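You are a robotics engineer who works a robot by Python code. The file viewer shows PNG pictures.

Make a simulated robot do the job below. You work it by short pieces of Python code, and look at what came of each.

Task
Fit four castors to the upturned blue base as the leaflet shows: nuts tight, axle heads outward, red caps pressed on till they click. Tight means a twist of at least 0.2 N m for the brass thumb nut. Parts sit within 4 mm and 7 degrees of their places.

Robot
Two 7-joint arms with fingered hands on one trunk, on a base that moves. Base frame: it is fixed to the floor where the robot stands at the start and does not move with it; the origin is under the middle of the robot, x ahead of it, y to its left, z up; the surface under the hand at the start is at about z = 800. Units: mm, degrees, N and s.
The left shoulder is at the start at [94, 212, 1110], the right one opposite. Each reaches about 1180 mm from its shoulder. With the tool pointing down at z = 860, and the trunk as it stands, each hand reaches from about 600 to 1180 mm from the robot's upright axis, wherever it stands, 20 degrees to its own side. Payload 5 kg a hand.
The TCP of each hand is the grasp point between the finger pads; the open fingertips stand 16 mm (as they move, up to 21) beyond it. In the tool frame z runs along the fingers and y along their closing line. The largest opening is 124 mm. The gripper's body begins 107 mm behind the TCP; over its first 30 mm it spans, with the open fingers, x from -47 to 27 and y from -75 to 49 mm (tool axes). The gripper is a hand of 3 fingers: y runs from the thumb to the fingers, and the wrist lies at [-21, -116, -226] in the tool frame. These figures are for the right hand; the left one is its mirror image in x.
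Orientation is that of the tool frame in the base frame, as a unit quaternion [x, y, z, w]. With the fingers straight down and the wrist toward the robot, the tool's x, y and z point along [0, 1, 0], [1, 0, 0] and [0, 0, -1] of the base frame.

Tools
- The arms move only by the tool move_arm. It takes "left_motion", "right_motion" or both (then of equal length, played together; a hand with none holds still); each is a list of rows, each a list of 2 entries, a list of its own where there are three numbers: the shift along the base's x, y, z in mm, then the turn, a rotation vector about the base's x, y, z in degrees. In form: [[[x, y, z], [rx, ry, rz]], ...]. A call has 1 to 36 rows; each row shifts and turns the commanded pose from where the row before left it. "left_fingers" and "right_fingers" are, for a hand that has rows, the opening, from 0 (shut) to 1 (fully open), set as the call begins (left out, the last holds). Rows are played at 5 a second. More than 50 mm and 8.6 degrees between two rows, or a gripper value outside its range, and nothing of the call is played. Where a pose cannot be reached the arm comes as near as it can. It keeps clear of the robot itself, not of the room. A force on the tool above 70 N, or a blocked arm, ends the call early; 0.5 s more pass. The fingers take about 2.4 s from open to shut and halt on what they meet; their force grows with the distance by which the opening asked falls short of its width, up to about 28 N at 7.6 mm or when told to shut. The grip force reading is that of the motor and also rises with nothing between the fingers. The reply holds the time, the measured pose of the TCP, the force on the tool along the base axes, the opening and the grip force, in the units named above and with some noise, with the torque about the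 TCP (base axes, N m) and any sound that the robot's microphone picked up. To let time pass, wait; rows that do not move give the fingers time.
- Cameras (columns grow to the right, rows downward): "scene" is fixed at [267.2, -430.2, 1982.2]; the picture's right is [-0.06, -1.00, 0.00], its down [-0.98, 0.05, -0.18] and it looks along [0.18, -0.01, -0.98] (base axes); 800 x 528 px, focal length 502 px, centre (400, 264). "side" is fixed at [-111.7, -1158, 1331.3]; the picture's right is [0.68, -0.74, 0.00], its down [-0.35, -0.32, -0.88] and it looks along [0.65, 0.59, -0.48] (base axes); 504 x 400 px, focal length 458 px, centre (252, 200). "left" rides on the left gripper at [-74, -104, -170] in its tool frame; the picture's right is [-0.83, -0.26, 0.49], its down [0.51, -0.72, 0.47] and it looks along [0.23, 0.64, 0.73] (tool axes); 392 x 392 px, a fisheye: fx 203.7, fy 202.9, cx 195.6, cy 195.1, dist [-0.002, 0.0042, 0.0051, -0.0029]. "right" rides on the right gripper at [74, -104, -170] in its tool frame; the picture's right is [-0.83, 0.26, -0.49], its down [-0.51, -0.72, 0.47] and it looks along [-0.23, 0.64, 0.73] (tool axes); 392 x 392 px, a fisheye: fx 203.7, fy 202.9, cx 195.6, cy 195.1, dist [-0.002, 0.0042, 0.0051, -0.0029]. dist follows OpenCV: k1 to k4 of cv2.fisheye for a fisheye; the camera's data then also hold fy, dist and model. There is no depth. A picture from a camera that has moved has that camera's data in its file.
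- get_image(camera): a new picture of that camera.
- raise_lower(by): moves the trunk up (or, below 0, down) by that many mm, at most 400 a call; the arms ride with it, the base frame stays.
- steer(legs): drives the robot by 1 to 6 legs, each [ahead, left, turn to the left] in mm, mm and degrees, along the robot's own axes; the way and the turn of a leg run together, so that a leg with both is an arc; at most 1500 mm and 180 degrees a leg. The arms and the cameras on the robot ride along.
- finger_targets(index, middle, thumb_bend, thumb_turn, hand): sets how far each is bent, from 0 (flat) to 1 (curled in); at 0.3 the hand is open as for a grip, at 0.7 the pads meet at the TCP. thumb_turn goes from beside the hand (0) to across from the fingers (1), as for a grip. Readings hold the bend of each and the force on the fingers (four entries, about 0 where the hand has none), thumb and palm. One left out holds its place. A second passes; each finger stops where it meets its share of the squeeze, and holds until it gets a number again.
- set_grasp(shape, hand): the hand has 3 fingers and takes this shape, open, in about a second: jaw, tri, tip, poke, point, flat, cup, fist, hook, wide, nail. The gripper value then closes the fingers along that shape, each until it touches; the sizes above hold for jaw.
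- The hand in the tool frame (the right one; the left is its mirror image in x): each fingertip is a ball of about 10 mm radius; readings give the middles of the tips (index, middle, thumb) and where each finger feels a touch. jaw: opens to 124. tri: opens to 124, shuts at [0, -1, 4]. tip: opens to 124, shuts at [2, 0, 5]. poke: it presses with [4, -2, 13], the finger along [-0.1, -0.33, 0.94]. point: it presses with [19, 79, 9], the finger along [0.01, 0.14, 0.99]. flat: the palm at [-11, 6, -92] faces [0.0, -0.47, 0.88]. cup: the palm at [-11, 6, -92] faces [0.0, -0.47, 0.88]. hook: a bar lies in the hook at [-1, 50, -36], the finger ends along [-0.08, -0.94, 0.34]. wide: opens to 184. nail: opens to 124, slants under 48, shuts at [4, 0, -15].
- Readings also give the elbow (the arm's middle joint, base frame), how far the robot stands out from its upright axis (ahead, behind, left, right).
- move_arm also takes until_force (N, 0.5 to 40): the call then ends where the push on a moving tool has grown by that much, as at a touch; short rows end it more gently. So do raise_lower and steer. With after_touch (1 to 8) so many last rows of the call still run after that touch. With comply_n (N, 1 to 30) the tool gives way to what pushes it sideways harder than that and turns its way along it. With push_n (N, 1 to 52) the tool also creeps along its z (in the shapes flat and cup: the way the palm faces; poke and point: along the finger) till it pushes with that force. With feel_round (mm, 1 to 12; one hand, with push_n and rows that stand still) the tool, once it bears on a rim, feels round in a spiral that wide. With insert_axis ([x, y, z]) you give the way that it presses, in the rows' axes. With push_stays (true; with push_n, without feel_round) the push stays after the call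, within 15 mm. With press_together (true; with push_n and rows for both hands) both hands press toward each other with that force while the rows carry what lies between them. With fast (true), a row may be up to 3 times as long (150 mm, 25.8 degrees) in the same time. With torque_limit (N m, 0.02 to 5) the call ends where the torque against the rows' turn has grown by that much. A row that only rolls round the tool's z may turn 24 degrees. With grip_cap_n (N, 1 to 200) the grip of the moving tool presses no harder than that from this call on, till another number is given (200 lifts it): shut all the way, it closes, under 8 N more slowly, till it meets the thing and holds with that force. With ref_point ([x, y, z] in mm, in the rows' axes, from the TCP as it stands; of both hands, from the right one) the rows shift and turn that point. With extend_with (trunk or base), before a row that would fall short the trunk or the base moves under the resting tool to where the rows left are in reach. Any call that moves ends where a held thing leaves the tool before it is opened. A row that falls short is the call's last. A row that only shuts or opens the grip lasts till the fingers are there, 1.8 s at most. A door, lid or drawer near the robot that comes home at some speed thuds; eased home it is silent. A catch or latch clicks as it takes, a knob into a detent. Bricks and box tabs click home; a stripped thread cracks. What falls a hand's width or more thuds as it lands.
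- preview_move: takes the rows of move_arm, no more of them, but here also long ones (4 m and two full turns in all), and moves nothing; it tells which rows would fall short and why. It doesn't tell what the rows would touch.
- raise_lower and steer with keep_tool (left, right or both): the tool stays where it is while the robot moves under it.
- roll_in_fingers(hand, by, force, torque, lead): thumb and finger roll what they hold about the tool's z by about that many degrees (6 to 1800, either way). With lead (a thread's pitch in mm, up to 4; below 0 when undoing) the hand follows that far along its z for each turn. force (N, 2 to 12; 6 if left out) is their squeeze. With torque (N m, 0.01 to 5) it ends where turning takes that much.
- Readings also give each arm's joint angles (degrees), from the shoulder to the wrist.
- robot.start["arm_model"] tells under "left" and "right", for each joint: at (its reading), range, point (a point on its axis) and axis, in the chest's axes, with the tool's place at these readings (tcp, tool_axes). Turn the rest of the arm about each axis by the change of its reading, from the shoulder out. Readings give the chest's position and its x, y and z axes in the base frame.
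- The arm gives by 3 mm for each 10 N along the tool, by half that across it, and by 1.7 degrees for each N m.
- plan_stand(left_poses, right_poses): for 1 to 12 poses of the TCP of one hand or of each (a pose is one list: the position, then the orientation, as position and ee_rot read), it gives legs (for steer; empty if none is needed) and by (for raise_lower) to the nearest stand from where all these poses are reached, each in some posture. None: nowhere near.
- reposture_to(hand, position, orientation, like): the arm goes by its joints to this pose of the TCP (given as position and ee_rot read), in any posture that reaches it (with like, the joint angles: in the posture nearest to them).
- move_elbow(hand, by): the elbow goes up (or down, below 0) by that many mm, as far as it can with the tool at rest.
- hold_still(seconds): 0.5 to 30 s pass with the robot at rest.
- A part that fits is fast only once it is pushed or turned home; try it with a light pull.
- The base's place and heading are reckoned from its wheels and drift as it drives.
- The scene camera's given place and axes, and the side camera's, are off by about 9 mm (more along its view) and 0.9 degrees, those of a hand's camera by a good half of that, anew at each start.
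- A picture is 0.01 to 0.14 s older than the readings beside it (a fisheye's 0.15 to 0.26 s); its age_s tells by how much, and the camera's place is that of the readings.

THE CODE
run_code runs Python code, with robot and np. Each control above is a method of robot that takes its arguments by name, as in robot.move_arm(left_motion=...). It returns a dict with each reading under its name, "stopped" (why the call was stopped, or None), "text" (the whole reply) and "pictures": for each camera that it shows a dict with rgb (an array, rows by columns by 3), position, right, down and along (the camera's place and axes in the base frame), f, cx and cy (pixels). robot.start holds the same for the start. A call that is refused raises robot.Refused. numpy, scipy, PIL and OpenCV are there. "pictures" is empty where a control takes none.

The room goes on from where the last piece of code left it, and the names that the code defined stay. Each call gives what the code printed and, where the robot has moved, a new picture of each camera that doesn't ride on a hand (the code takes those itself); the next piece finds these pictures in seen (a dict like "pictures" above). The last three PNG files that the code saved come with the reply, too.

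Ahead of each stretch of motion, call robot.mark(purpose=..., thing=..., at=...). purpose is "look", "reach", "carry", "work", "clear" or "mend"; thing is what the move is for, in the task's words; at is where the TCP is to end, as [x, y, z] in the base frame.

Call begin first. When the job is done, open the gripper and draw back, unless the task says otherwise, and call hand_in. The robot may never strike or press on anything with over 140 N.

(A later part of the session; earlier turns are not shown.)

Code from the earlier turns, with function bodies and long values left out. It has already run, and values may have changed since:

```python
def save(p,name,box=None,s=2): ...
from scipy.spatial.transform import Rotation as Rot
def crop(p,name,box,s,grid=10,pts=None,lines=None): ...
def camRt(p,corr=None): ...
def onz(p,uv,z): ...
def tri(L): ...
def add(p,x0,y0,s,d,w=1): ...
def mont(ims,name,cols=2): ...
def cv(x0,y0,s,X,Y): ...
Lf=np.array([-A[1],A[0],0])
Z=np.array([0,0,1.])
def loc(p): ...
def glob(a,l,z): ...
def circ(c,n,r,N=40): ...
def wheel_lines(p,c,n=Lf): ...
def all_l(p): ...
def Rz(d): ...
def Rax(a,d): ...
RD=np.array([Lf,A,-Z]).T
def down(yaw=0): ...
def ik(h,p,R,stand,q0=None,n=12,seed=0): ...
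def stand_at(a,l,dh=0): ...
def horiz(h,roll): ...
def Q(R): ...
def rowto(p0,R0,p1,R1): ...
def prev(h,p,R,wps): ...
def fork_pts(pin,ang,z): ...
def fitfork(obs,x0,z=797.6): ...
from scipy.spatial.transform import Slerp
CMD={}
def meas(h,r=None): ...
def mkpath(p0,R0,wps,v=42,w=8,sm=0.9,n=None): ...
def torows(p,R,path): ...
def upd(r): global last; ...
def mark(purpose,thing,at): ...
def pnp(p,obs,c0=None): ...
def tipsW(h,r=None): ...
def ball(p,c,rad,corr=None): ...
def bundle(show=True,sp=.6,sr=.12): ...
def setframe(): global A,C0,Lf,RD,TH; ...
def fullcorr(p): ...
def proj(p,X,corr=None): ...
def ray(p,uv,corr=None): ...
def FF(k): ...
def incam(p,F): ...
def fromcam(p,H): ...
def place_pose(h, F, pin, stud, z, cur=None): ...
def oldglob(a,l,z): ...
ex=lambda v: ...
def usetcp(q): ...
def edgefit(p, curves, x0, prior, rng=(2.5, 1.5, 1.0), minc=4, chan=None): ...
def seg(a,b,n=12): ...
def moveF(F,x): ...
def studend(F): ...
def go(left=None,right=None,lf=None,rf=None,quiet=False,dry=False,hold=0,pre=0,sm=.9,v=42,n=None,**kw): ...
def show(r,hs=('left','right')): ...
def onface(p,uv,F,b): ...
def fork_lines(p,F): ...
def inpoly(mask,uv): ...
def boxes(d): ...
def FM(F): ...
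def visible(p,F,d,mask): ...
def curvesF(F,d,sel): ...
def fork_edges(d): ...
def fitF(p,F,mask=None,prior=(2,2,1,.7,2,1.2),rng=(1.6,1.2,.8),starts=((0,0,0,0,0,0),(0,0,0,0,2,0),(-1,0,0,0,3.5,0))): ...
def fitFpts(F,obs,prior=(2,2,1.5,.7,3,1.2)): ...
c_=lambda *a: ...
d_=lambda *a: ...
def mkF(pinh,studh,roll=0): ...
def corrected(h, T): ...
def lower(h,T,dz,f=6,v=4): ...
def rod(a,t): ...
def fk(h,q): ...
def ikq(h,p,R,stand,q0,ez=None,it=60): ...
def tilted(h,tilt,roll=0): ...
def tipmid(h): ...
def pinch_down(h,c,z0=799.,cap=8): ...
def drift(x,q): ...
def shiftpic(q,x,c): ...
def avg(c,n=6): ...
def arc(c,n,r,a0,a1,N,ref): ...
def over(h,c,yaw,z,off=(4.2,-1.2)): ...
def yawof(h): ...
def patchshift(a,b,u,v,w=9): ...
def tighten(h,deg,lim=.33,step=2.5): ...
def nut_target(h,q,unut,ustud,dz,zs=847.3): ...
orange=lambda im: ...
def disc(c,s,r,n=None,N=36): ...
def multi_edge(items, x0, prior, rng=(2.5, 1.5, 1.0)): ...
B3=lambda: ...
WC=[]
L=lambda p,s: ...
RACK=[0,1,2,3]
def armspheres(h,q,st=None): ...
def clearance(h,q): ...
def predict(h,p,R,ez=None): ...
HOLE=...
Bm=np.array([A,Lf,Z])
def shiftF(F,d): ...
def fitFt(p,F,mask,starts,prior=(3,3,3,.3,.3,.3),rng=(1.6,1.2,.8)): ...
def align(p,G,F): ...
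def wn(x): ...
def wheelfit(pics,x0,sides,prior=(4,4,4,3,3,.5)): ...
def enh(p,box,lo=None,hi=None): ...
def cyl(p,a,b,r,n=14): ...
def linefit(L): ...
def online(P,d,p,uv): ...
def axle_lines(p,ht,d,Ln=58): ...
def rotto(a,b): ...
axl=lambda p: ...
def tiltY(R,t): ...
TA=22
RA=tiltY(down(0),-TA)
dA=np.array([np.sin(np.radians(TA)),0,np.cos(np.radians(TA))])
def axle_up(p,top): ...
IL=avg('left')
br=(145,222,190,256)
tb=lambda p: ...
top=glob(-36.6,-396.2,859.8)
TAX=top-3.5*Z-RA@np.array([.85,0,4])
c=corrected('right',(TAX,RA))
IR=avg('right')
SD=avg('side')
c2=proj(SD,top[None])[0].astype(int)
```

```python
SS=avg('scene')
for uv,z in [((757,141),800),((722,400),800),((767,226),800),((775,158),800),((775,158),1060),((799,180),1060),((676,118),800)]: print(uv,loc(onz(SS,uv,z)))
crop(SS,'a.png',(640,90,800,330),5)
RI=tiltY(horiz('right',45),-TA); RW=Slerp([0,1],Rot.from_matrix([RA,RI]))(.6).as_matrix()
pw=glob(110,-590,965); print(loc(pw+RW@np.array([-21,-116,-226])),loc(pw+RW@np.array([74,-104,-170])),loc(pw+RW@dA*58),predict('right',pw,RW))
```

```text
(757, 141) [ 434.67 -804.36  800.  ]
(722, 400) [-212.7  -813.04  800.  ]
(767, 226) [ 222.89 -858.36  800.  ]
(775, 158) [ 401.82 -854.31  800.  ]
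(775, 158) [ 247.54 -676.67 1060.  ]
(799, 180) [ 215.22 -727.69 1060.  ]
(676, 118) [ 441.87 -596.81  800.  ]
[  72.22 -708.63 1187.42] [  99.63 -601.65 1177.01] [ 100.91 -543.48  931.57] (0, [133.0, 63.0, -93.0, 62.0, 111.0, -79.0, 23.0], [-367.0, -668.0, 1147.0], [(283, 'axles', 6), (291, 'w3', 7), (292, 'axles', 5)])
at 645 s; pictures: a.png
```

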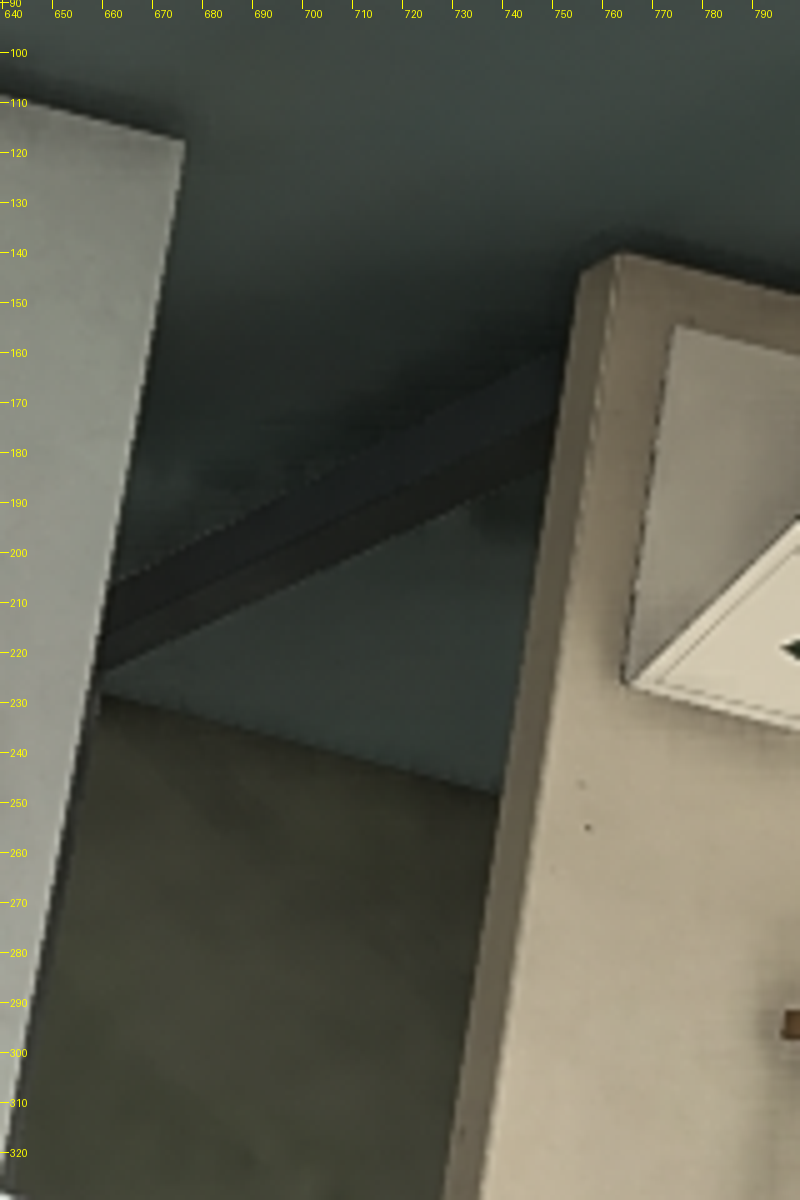

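```python
mark('carry','axle 2',pw)
r=upd(robot.set_grasp(shape='tip',hand='left'))
pc,Rc=CMD['right']
r=go(right=[(pc+32*Z,Rc,8)],sm=0,until_force=6)
if not r['stopped']:
    TW=WC[1]+Bm.T@np.array([3.5,0,7.5])
    mark('reach','wheel 2',TW)
    r=go(right=[(pc+95*Z,Rc,25),(pw,RW,30),(pw,RW)],left=[(glob(100,-60,995),RD,20),(glob(92,-370,950),RD),(TW+62*Z,RD,20)],lf=.78,hold=2)
    IL=avg('left'); IR=avg('right')
    wl=lambda p,c:[proj(p,circ(c+s*11*Lf,Lf,28)) for s in(-1,)]+[proj(p,circ(c+s*12*Lf,Lf,37.5)) for s in(-1,1)]
    crop(IL,'a.png',(130,150,330,330),5,lines=sum([wl(IL,WC[i]) for i in(1,2,3)],[])); crop(IR,'b.png',(130,170,250,290),8)
```

```text
t 648.0  {}
right loc [ -37.7 -395.   892.1] err [-1.2 -0.6 -0.2] [0.3 0.  0. ] F [-0.8 -0.4 -1.4] M [0.02 0.02 0.  ] w 12.6 gf 16.2
   q [139, 68, -107, 128, 50, -82, 57] elb [-409. -692. 1153.] tips [[3.5, 13.9, 5.0], [-12.9, -3.4, -70.9], [-0.3, -17.7, 3.1]] ff [14.1, 0.0, 0.0, 0.0, 14.2, 0.0] touch [[2.8, 7.3, 5.3], None, [1.3, -10.7, 2.7]]
t 651.8  {}
left loc [  92.1 -391.7  909.4] err [-0.1 -0.8 -1.9] [ 0.1 -0.1 -0.2] F [-0.  -0.2  0.3] M [-0.05  0.02 -0.01] w 99.2 gf 0.2
   q [126, -9, -87, 69, 53, -85, 79] elb [-149.   52. 1113.] tips [[1.1, 58.9, 4.5], [12.7, -4.0, -56.4], [-1.2, -59.1, 4.6]]
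right loc [ 109.5 -591.1  963.8] err [-0.5 -1.1 -1.2] [-0.   0.1 -0.2] F [ 0.1 -0.4 -0.4] M [ 0.01 -0.03  0.  ] w 12.5 gf 15.5
   q [136, 63, -98, 62, 114, -78, 23] elb [-367. -666. 1156.] tips [[3.5, 13.9, 5.0], [-12.4, -3.3, -71.6], [-0.3, -17.7, 3.1]] ff [14.2, 0.1, 0.1, 0.0, 14.2, 0.1] touch [[2.6, 6.6, 5.2], None, [2.2, -10.7, 3.6]]
at 652 s; pictures: scene, side, a.png, b.png
```

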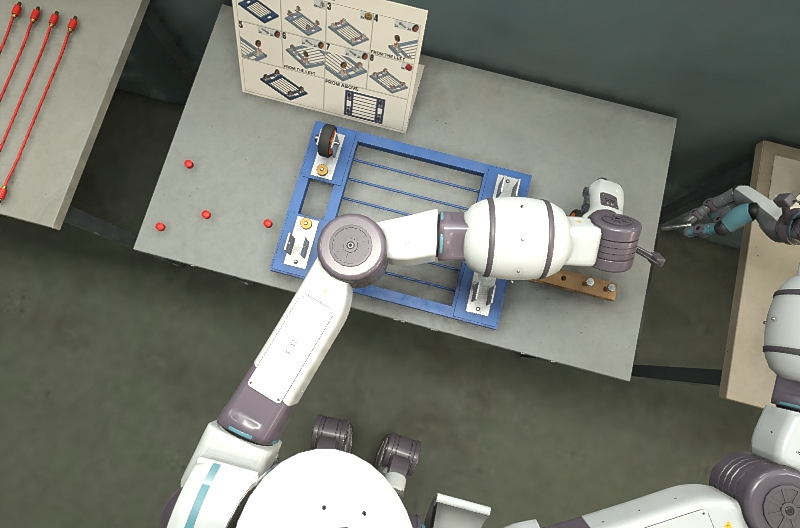

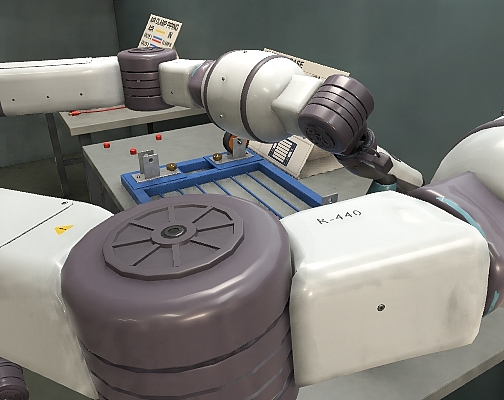

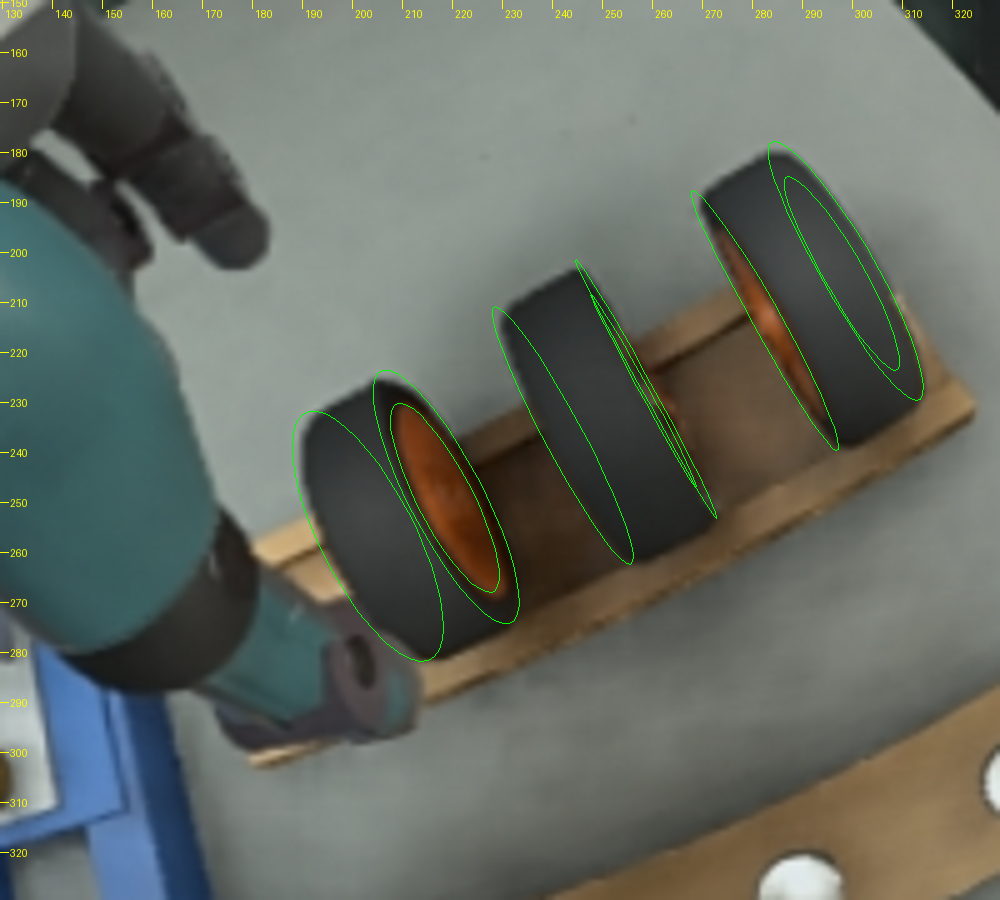

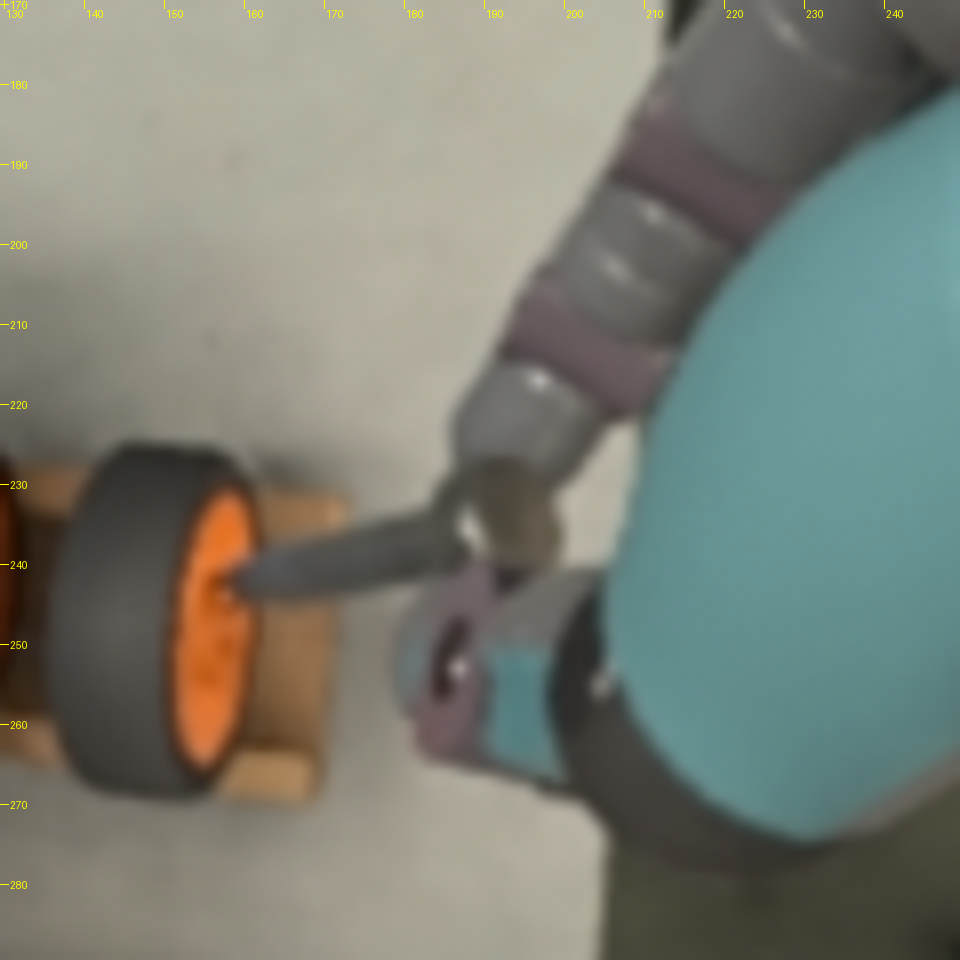

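```python
x2,lw=wheelfit([IL],[*loc(WC[1]),0,0,0],[-1],prior=(3,3,1,1,1,.1))
wc=glob(x2[0],x2[1],841.9); TW=wc+Bm.T@np.array([3.5,-.5,10])
pc,Rc=CMD['left']; cp=TW+np.array([0,0,.8])
r=go(left=[(cp+22*Z,RD,14)],sm=0,quiet=True)
r=go(left=[(cp,RD,5)],sm=0,until_force=5)
pc,Rc=CMD['left']
r=go(left=[(pc-2.5*Z,Rc,1.3)],lf=0,pre=2,hold=2,sm=0,grip_cap_n=16)
IL=avg('left'); x2,lw=wheelfit([IL],[*loc(wc),0,0,0],[-1],prior=(3,3,3,3,3,.1))
pl,Rl=meas('left'); wtL=Rl.T@(glob(*x2[:3])-pl); print(wtL)
crop(IL,'a.png',(130,150,330,330),5,lines=lw[0])
```

```text
wheel [  87.11 -391.99  842.03   -0.28    0.3     0.03] [(48, 48, 0.1)]
t 654.4  {}
left loc [  92.  -392.6  851.8] err [ 1.3 -0.1 -0.9] [ 0.1 -0.2 -0.2] F [ 0.6 -0.   2.2] M [ 0.03  0.02 -0.02] w 99.2 gf 0.1
   q [122, -9, -90, 69, 50, -83, 81] elb [-151.   55. 1082.] tips [[1.1, 58.9, 4.5], [12.8, -3.9, -57.7], [-1.2, -59.1, 4.6]] ff [0.1, 1.4, 0.0, 0.1, 0.0, 0.0] touch [None, [13.2, -0.1, -27.9], None]
t 657.1  {}
left loc [  89.8 -392.4  852.6] err [-0.8  0.1  2.4] [ 0.1 -0.2 -0.2] F [0.4 0.2 4. ] M [0.   0.03 0.02] w 65.2 gf 15.9
   q [122, -9, -90, 69, 50, -83, 80] elb [-153.   50. 1080.] tips [[0.9, 38.4, 5.2], [13.0, -3.8, -69.7], [-0.4, -48.7, 4.1]] ff [15.8, 0.0, 0.0, 0.1, 15.3, 0.0] touch [[0.1, 32.6, 5.8], None, [-0.5, -41.1, 5.4]]
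wheel [  85.72 -391.02  842.83   -0.05    0.06    0.01] [(48, 48, 0.1)]
[ 1.31 -4.1   9.75]
at 657 s; pictures: scene, side, a.png
```

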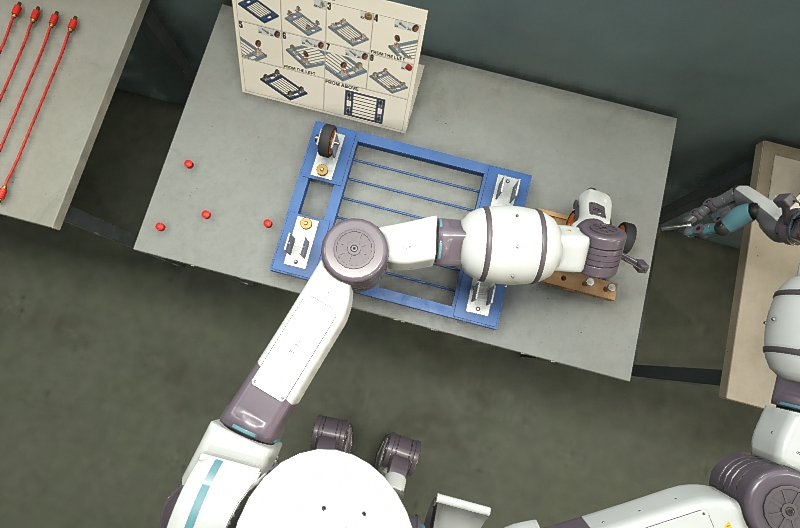

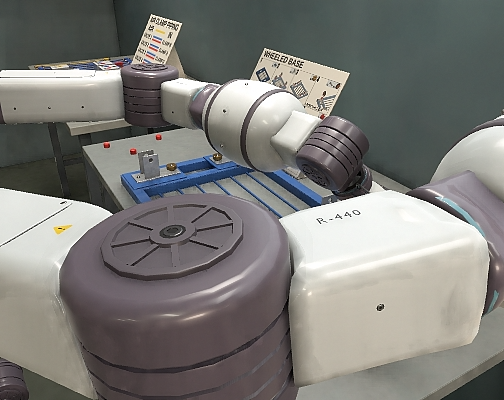

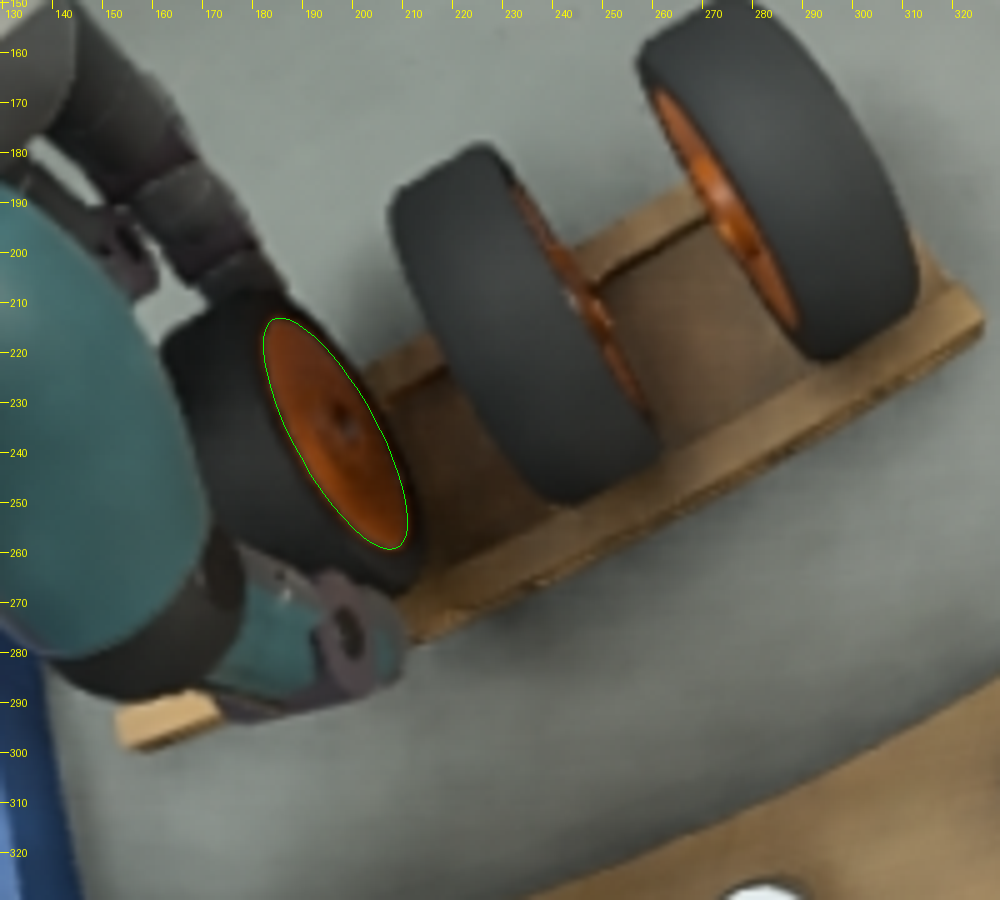

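```python
RACK.remove(1)
print(HOLE['FR'] if not hasattr(HOLE['FR'],'shape') else loc(HOLE['FR']))
HFR=glob(124.8,-214.9,879.5)
wtL=np.array([1.0,-4.3,9.3]); ht_t=np.array([1.5,-2,4.])
TWl=HFR+50*Z-RD@wtL; TAr=HFR-(19.1+22)*Lf-RI@(ht_t+54.5*dA); print(loc(TWl),loc(TAr))
pc,Rc=CMD['left']
mark('carry','wheel 2 and axle 2 to the far-right fork',TWl)
r=go(left=[(pc+25*Z,RD,12),(glob(95,-380,945),RD,30),(TWl+14*Z,RD,30),(TWl+8*Z,RD,8)],right=[(glob(115,-560,965),RW,8),(glob(125,-355,930),RI,32),(TAr,RI,16)],hold=2)
IL,IR=avg('left'),avg('right')
FFR=mkF(glob(157,-214.9,831.5),glob(67,-214.9,831.5)); print(loc(FFR(32,0,48)))
crop(IL,'a.png',(120,150,320,330),5.5,lines=fork_lines(IL,FFR)); crop(IR,'b.png',(90,160,250,320),6.5,lines=fork_lines(IR,FFR))
```

```text
[ 124.8 -214.9  879.5]
[ 129.1 -215.9  938.8] [ 126.29 -314.77  878.16]
t 661.1  {}
left loc [ 128.7 -215.3  944.7] err [-0.4  0.6 -2.1] [ 0.3 -0.2 -0.1] F [ 0.4 -0.3 -0.8] M [-0.03 -0.01  0.04] w 65.1 gf 16.2
   q [126, 10, -84, 85, 55, -85, 74] elb [-141.  218. 1128.] tips [[0.9, 38.4, 5.2], [13.2, -3.3, -70.3], [-0.4, -48.7, 4.1]] ff [14.6, 0.0, 0.0, 0.1, 14.1, 0.0] touch [[-0.1, 32.8, 6.2], None, [0.1, -40.9, 6.1]]
right loc [ 127.5 -315.4  877.9] err [ 1.2 -0.6 -0.3] [ 0.1 -0.1  0.1] F [ 0.2 -0.  -0.4] M [-0.03 -0.01  0.  ] w 12.2 gf 15.7
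   q [119, 58, -94, 77, 138, -57, 48] elb [-329. -644. 1080.] tips [[3.5, 13.9, 5.0], [-12.4, -3.3, -71.6], [-0.3, -17.7, 3.1]] ff [14.1, 0.0, 0.1, 0.0, 13.9, 0.1] touch [[2.6, 7.5, 4.7], None, [1.8, -11.2, 3.5]]
[ 125.  -214.9  879.5]
at 661 s; pictures: scene, side, a.png, b.png
```

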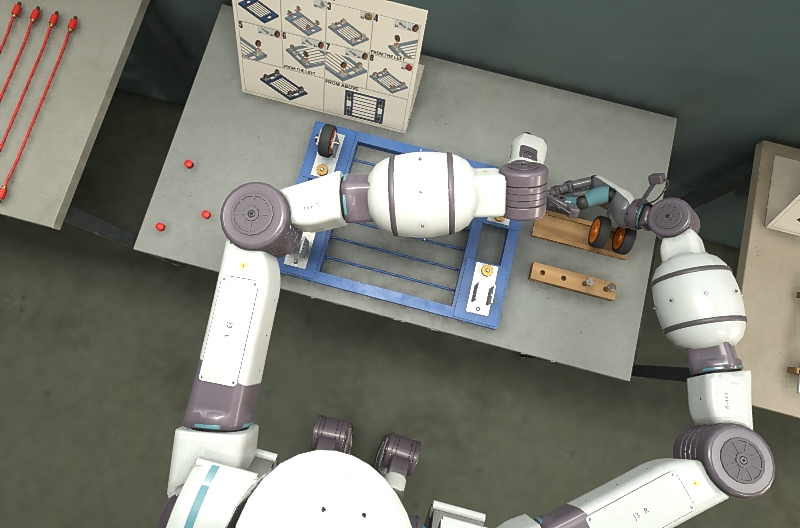

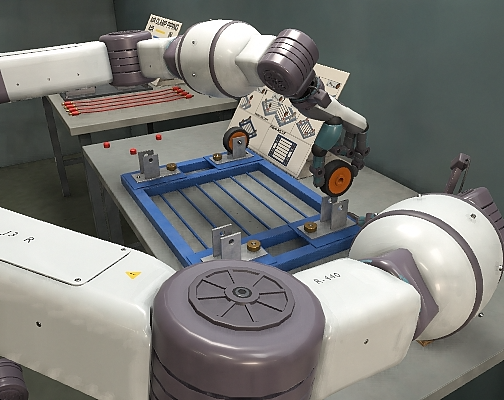

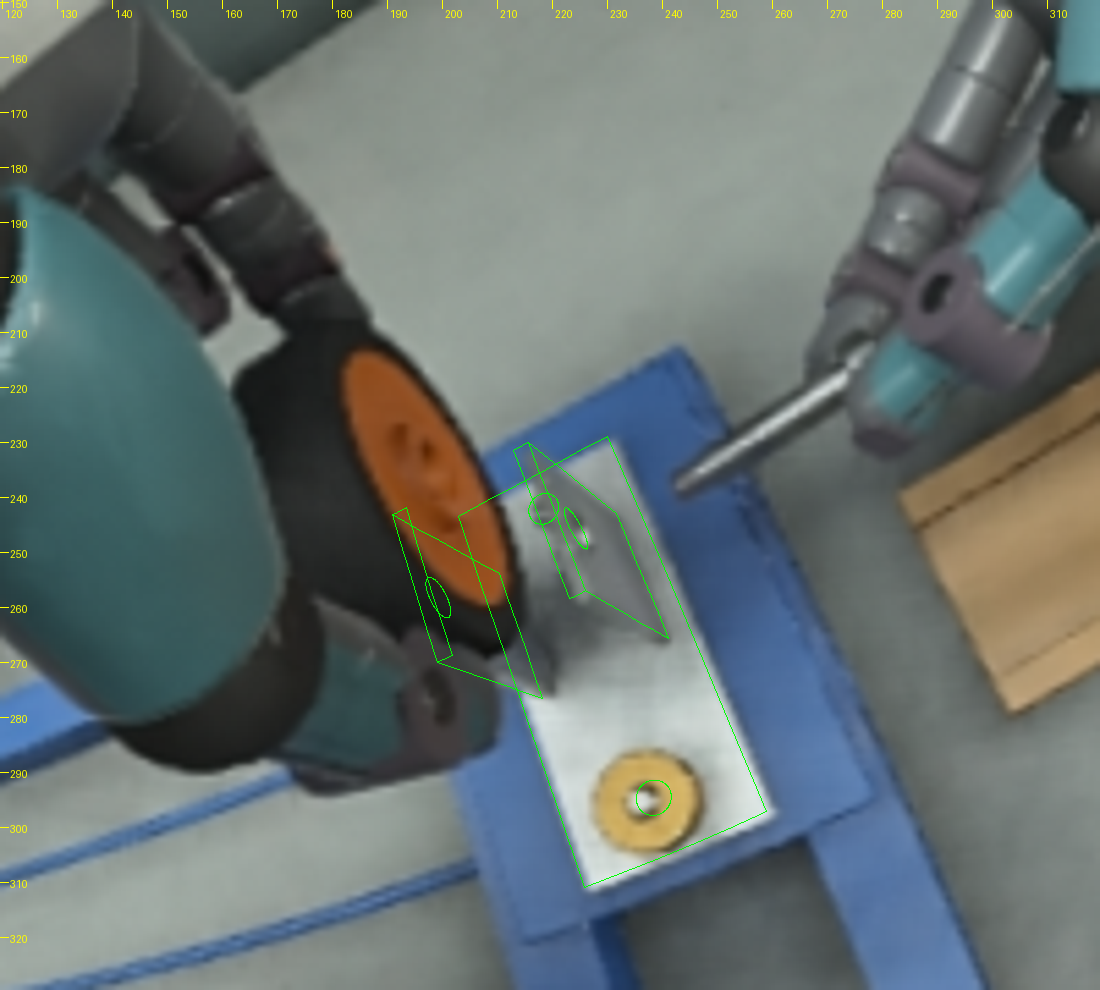

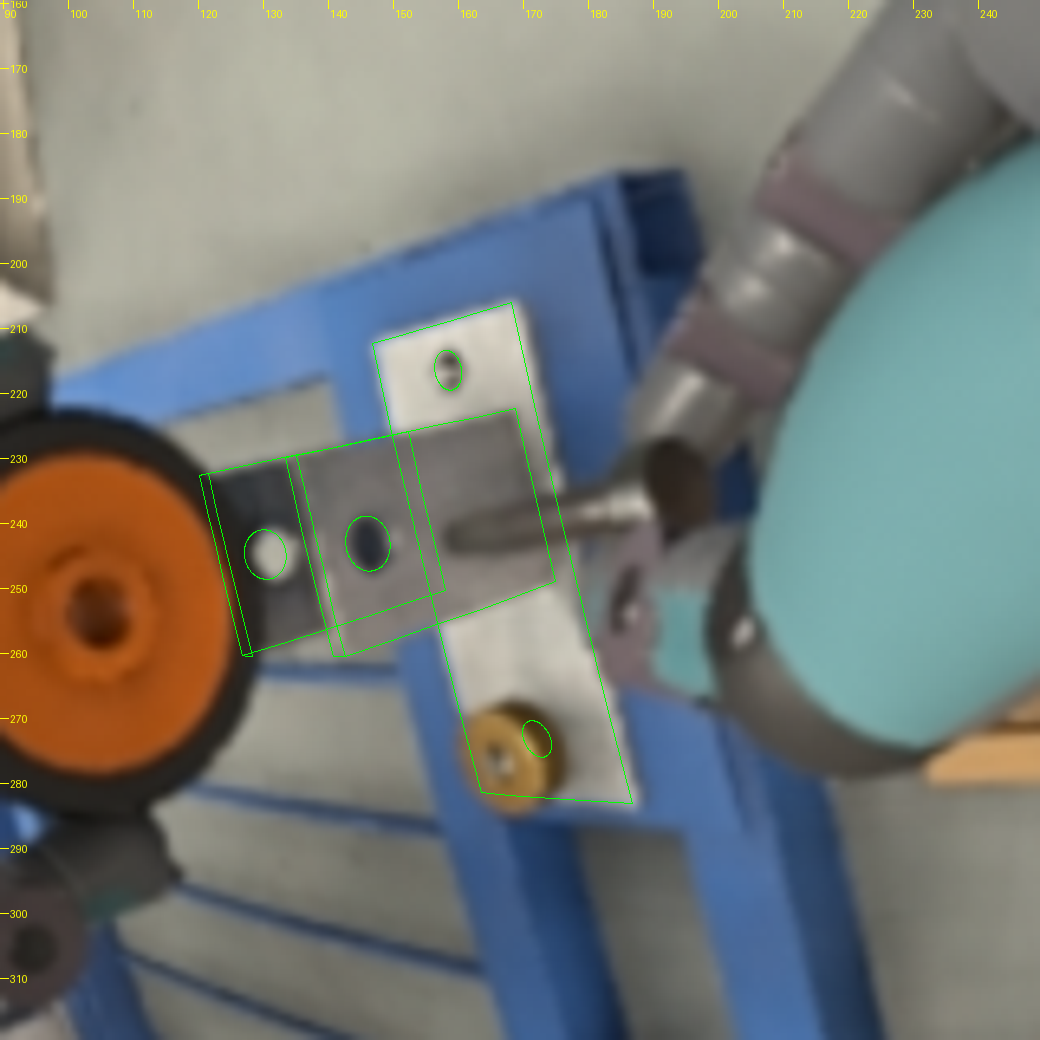

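```python
mLw=[(214,235),(190,205),(120,200),(120,300),(205,295),(212,280),(216,262)]
mRa=[(156,239),(180,232),(187,215),(220,215),(220,270),(182,265),(176,247),(156,248)]
GL,ll=fitFt(IL,FFR,mLw,[(0,0,0),(-1,-1.5,0)]); GR,lr=fitFt(IR,FFR,mRa,[(0,0,0)])
pw=loc(meas('left')[0]+meas('left')[1]@wtL); print('wheel by tool',pw)
x1,lw1=wheelfit([IL],[*pw,0,0,0],[-1]); x2,lw2=wheelfit([IR],[*(pw+[0,1,0]),0,0,0],[-1],prior=(4,4,4,1,1,.1))
print('rel L',x1[:3]-loc(GL(32,0,48)),'rel R',x2[:3]-loc(GR(32,0,48)))
JL,JR=align(IL,GL,FFR),align(IR,GR,FFR)
pr,Rr=meas('right'); o1,M1=FM(GR); o2,M2=FM(FFR); dRR=M2@M1.T
ht=o2+dRR@(pr+Rr@ht_t-o1)-3.5*dRR@Rr@dA; d=dRR@Rr@dA; print('predicted head top',loc(ht),'dir',np.degrees(Bm@d))
bl=(232,200,290,250); br=(150,215,205,260)
crop(enh(JL,bl,30,190),'a.png',bl,17,grid=5,lines=axle_lines(JL,ht,d)); crop(enh(JR,br,20,190),'b.png',br,18,grid=5,lines=axle_lines(JR,ht,d))
```

```text
(0, 0, 0) [ 1.01  0.77 -1.78 -0.36  0.19  0.07] (296, 335, 0.19) hole [ 123.9 -215.7  877.7]
   (-1, -1.5, 0) [ 0.   -0.73 -1.79 -0.39  0.16  0.08] (302, 342, 0.19) hole [ 124.  -215.7  877.7]
   (0, 0, 0) [ 0.04  2.78  1.05 -0.78  0.12  0.08] (258, 347, 0.17) hole [ 124.9 -217.8  880.6]
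wheel by tool [ 124.43 -214.2   935.39]
wheel [ 124.2  -214.26  934.72    0.17   -0.92   -0.05] [(48, 48, 0.1)]
wheel [ 124.88 -216.65  937.46   -0.35   -0.48    0.01] [(48, 48, 0.01)]
rel L [ 0.25  1.48 56.99] rel R [-0.05  1.19 56.91]
predicted head top [ 125.94 -311.71  879.51] dir [-0.04 57.29 -0.69]
at 661 s; pictures: a.png, b.png
```

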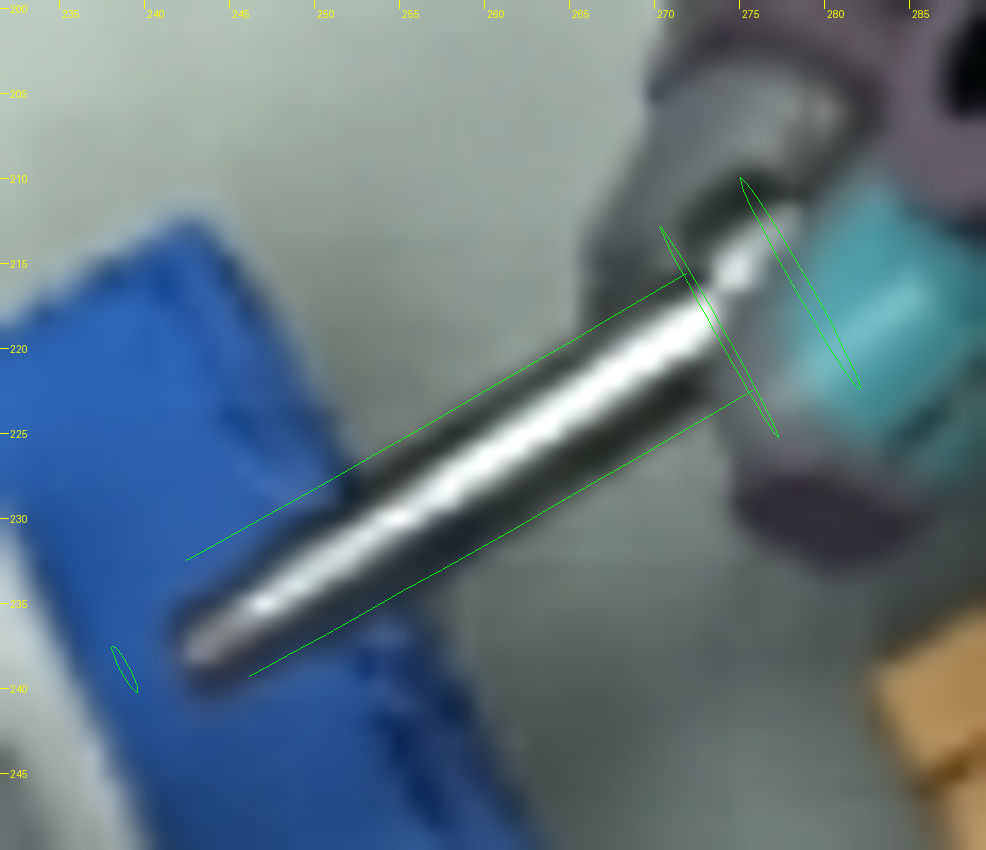

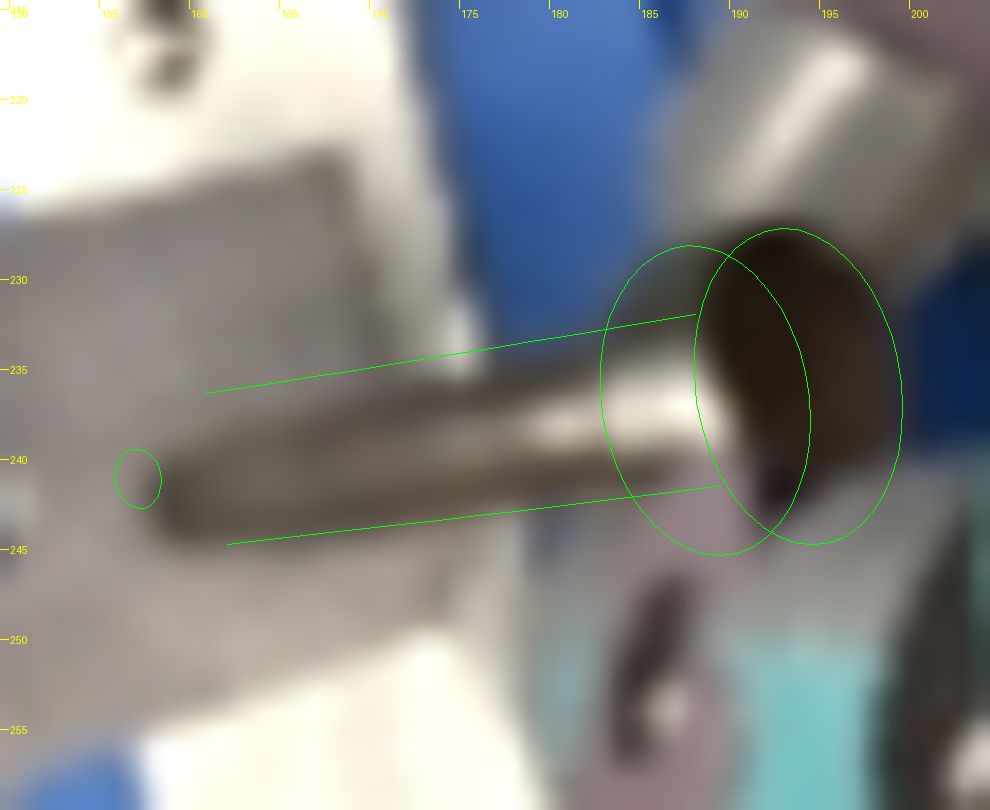

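```python
tp=tri([(JL,(242.6,238.4)),(JR,(159.6,242.2))]); ht=tri([(JL,(278.5,215.6)),(JR,(193.7,235.6))])
print(loc(tp),proj(JL,tp[None]),proj(JR,tp[None])); print(loc(ht),proj(JL,ht[None]),proj(JR,ht[None]))
d=tp-ht; print(np.linalg.norm(d)); d/=np.linalg.norm(d); print(np.degrees(Bm@d))
print('right only at l of tip:',loc(online(glob(125,-260,879.5),Lf,JR,(159.6,242.2))))
```

```text
[ 124.06 -258.28  879.22] [[242.43 238.28]] [[159.78 242.35]]
[ 126.41 -311.93  880.16] [[278.48 215.59]] [[193.72 235.62]]
53.70769057710502
[-2.5  57.23 -0.99]
right only at l of tip: [ 125.   -258.46  879.5 ]
at 661 s; pictures: none, as the robot has not moved
```

```python
def stage(hw,ha,relw,tp,d,hole,side,gap=5,k=.85):
    # hw holds the wheel, ha the axle; everything relative to the fork as seen in the same pictures
    pw_,Rw_=CMD[hw]; pa,Ra=CMD[ha]; pm=meas(ha)[0]
    dR=Rot.from_rotvec(k*Rot.from_matrix(rotto(d,-side*Lf)).as_rotvec()).as_matrix()
    goal=hole+side*(19.1+gap)*Lf; pa2=pa+(goal-tp)+((tp-pm)-dR@(tp-pm))
    dw=-Bm.T@np.array(relw,float); lat=dw-Z*(dw@Z)
    kw={hw:[(pw_+lat-6*Z,Rw_,4),(pw_+dw,Rw_,5)],ha:[(pa2,dR@Ra,3)]}
    return go(**kw,sm=0,hold=2,until_force=5)
mark('carry','wheel 2 between the far-right cheeks',HFR-RD@wtL)
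r=stage('left','right',[.1,1.3,57],tp,d,FFR(32,0,48),-1)
IL,IR=avg('left'),avg('right')
crop(IL,'a.png',(150,170,280,320),6.5,lines=fork_lines(IL,GL)); crop(IR,'b.png',(110,190,220,300),9,lines=fork_lines(IR,GR))
```

```text
t 664.2  {}
left loc [ 128.4 -218.4  888.3] err [-0.6 -1.2 -1.5] [ 0.3 -0.2 -0.1] F [ 0.1 -0.8 -1.1] M [-0.02 -0.04 -0.03] w 64.9 gf 15.9
   q [123, 11, -87, 85, 52, -83, 76] elb [-143.  218. 1095.] tips [[0.9, 38.4, 5.2], [12.9, -2.3, -71.7], [-0.4, -48.7, 4.1]] ff [14.5, 0.1, 0.0, 0.0, 13.8, 0.1] touch [[-0.2, 32.3, 6.8], None, [-0.5, -40.5, 6.9]]
right loc [ 126.5 -294.8  878.4] err [1.4 0.7 0.8] [ 0.2  0.2 -0.3] F [-0.2  0.1  0. ] M [ 0.01  0.   -0.03] w 12.2 gf 15.4
   q [118, 58, -94, 80, 136, -53, 52] elb [-336. -644. 1078.] tips [[3.9, 13.3, 5.6], [-12.4, -3.3, -71.6], [0.4, -19.8, 3.3]] ff [14.2, 0.0, 0.0, 0.0, 14.1, 0.1] touch [[3.4, 6.6, 4.8], None, [1.8, -11.7, 3.5]]
at 664 s; pictures: scene, side, a.png, b.png
```

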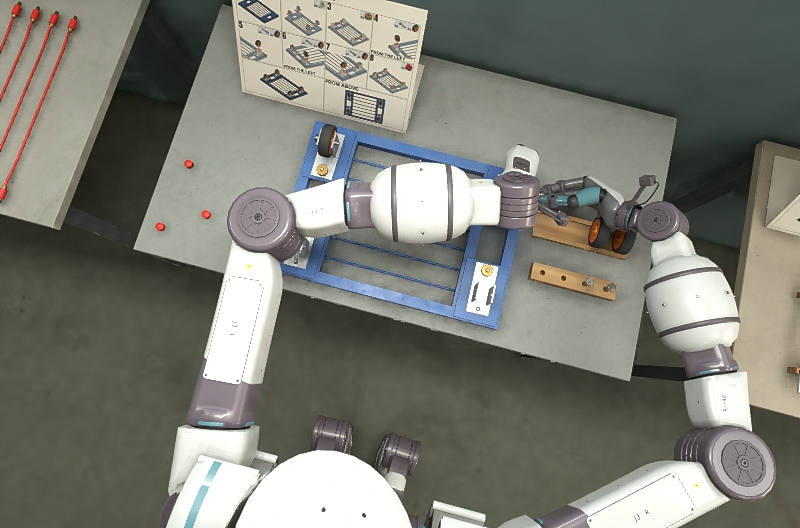

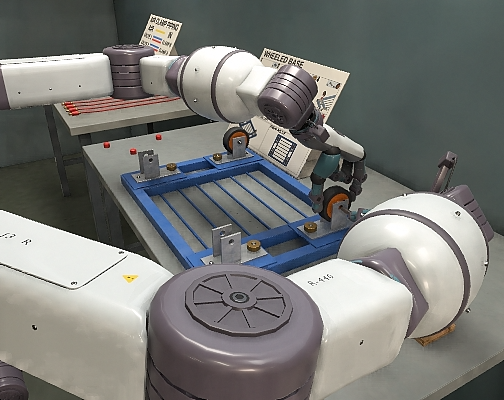

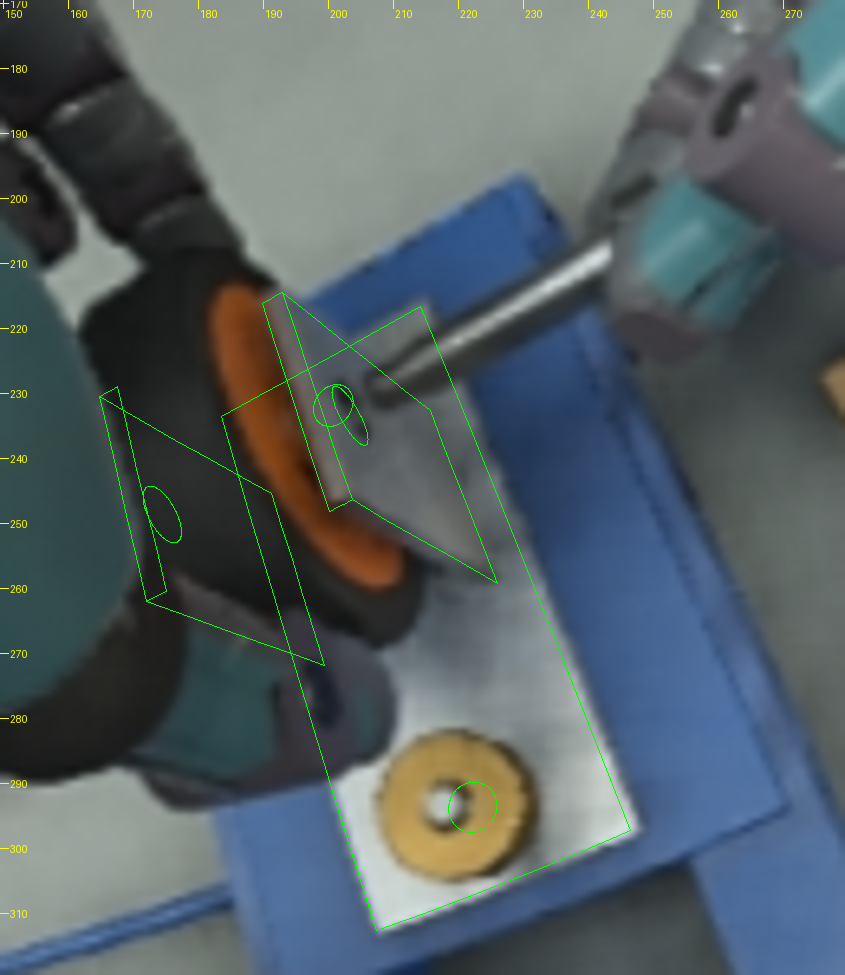

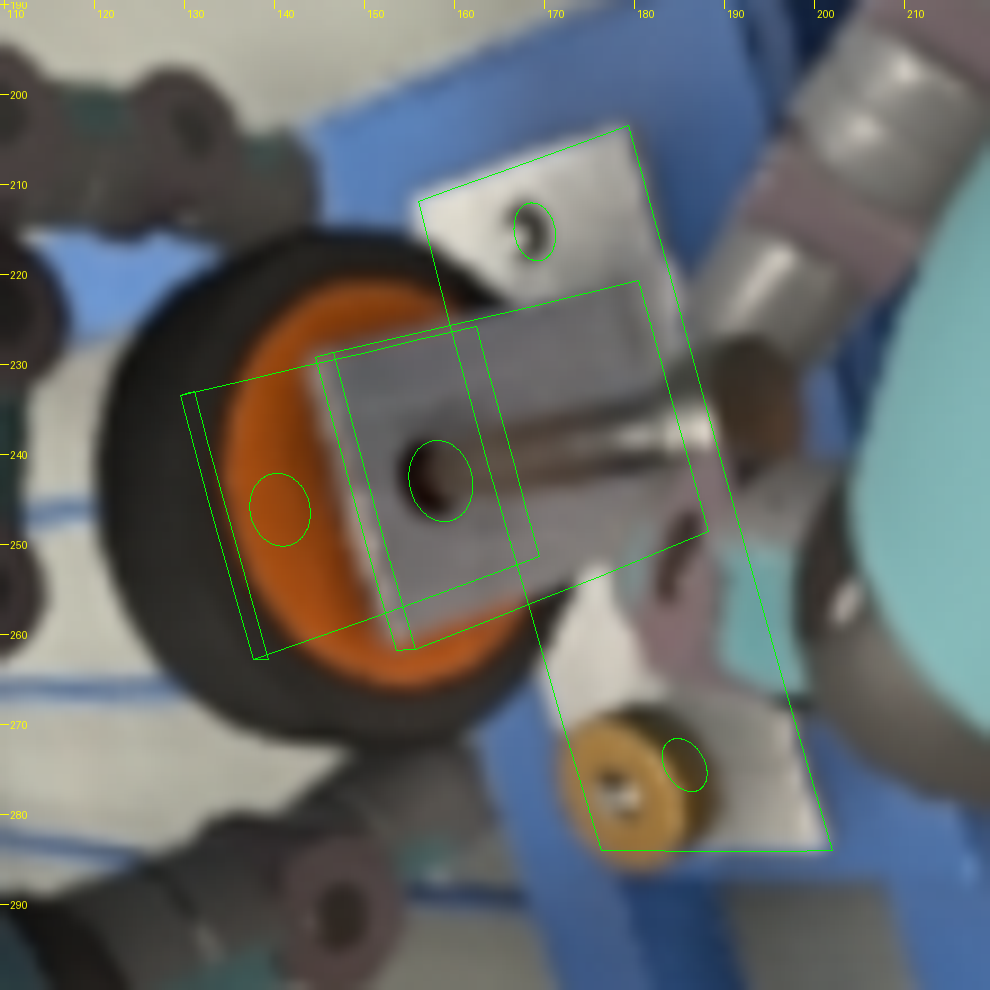

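```python
def verify(IW,IA,GW,GA,F,hw,side,wt_,mW,mA,bw,ba):
    GW2,_=fitFt(IW,GW,mW,[(0,0,0)],prior=(2,2,2,.2,.2,.2)); GA2,_=fitFt(IA,GA,mA,[(0,0,0)],prior=(2,2,2,.2,.2,.2))
    JW,JA=align(IW,GW2,F),align(IA,GA2,F); h=F(32,0,48)
    x,lw=wheelfit([JA],[*loc(h),0,0,0],[side],prior=(3,.5,3,.5,.5,.05)); print('hub - hole',x[:3]-loc(h))
    axl=lambda p:[proj(p,np.linspace(h+side*15*Lf,h+side*85*Lf,10)),proj(p,circ(h+side*19.1*Lf,Lf,5.5))]+[proj(p,c) for c in cyl(p,h+side*30*Lf,h+side*70*Lf,5)]
    crop(enh(JW,bw,30,190),'a.png',bw,900/(bw[2]-bw[0]),grid=5,lines=axl(JW)); crop(enh(JA,ba,20,190),'b.png',ba,900/(ba[2]-ba[0]),grid=5,lines=axl(JA)+lw[0])
    return GW2,GA2,JW,JA
mW=[(188,205),(150,200),(150,300),(205,295),(212,280),(214,260),(205,252),(197,246)]
mA=[(158,236),(180,231),(187,215),(220,215),(220,270),(182,265),(176,246),(158,247)]
GL2,GR2,JL,JR=verify(IL,IR,GL,GR,FFR,'left',-1,wtL,mW,mA,(190,195,255,250),(128,212,205,272))
```

```text
(0, 0, 0) [ 0.46  1.48  2.    0.07  0.4  -0.14] (246, 286, 0.2) hole [ 123.4 -217.2  879.7]
   (0, 0, 0) [-0.74 -0.47  1.09 -0.09 -0.03  0.11] (157, 262, 0.17) hole [ 125.7 -217.4  881.6]
wheel [ 125.28 -214.89  877.96   -0.51   -1.72   -0.  ] [(35, 48, 0.1)]
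hub - hole [ 0.28  0.01 -1.54]
at 664 s; pictures: a.png, b.png
```

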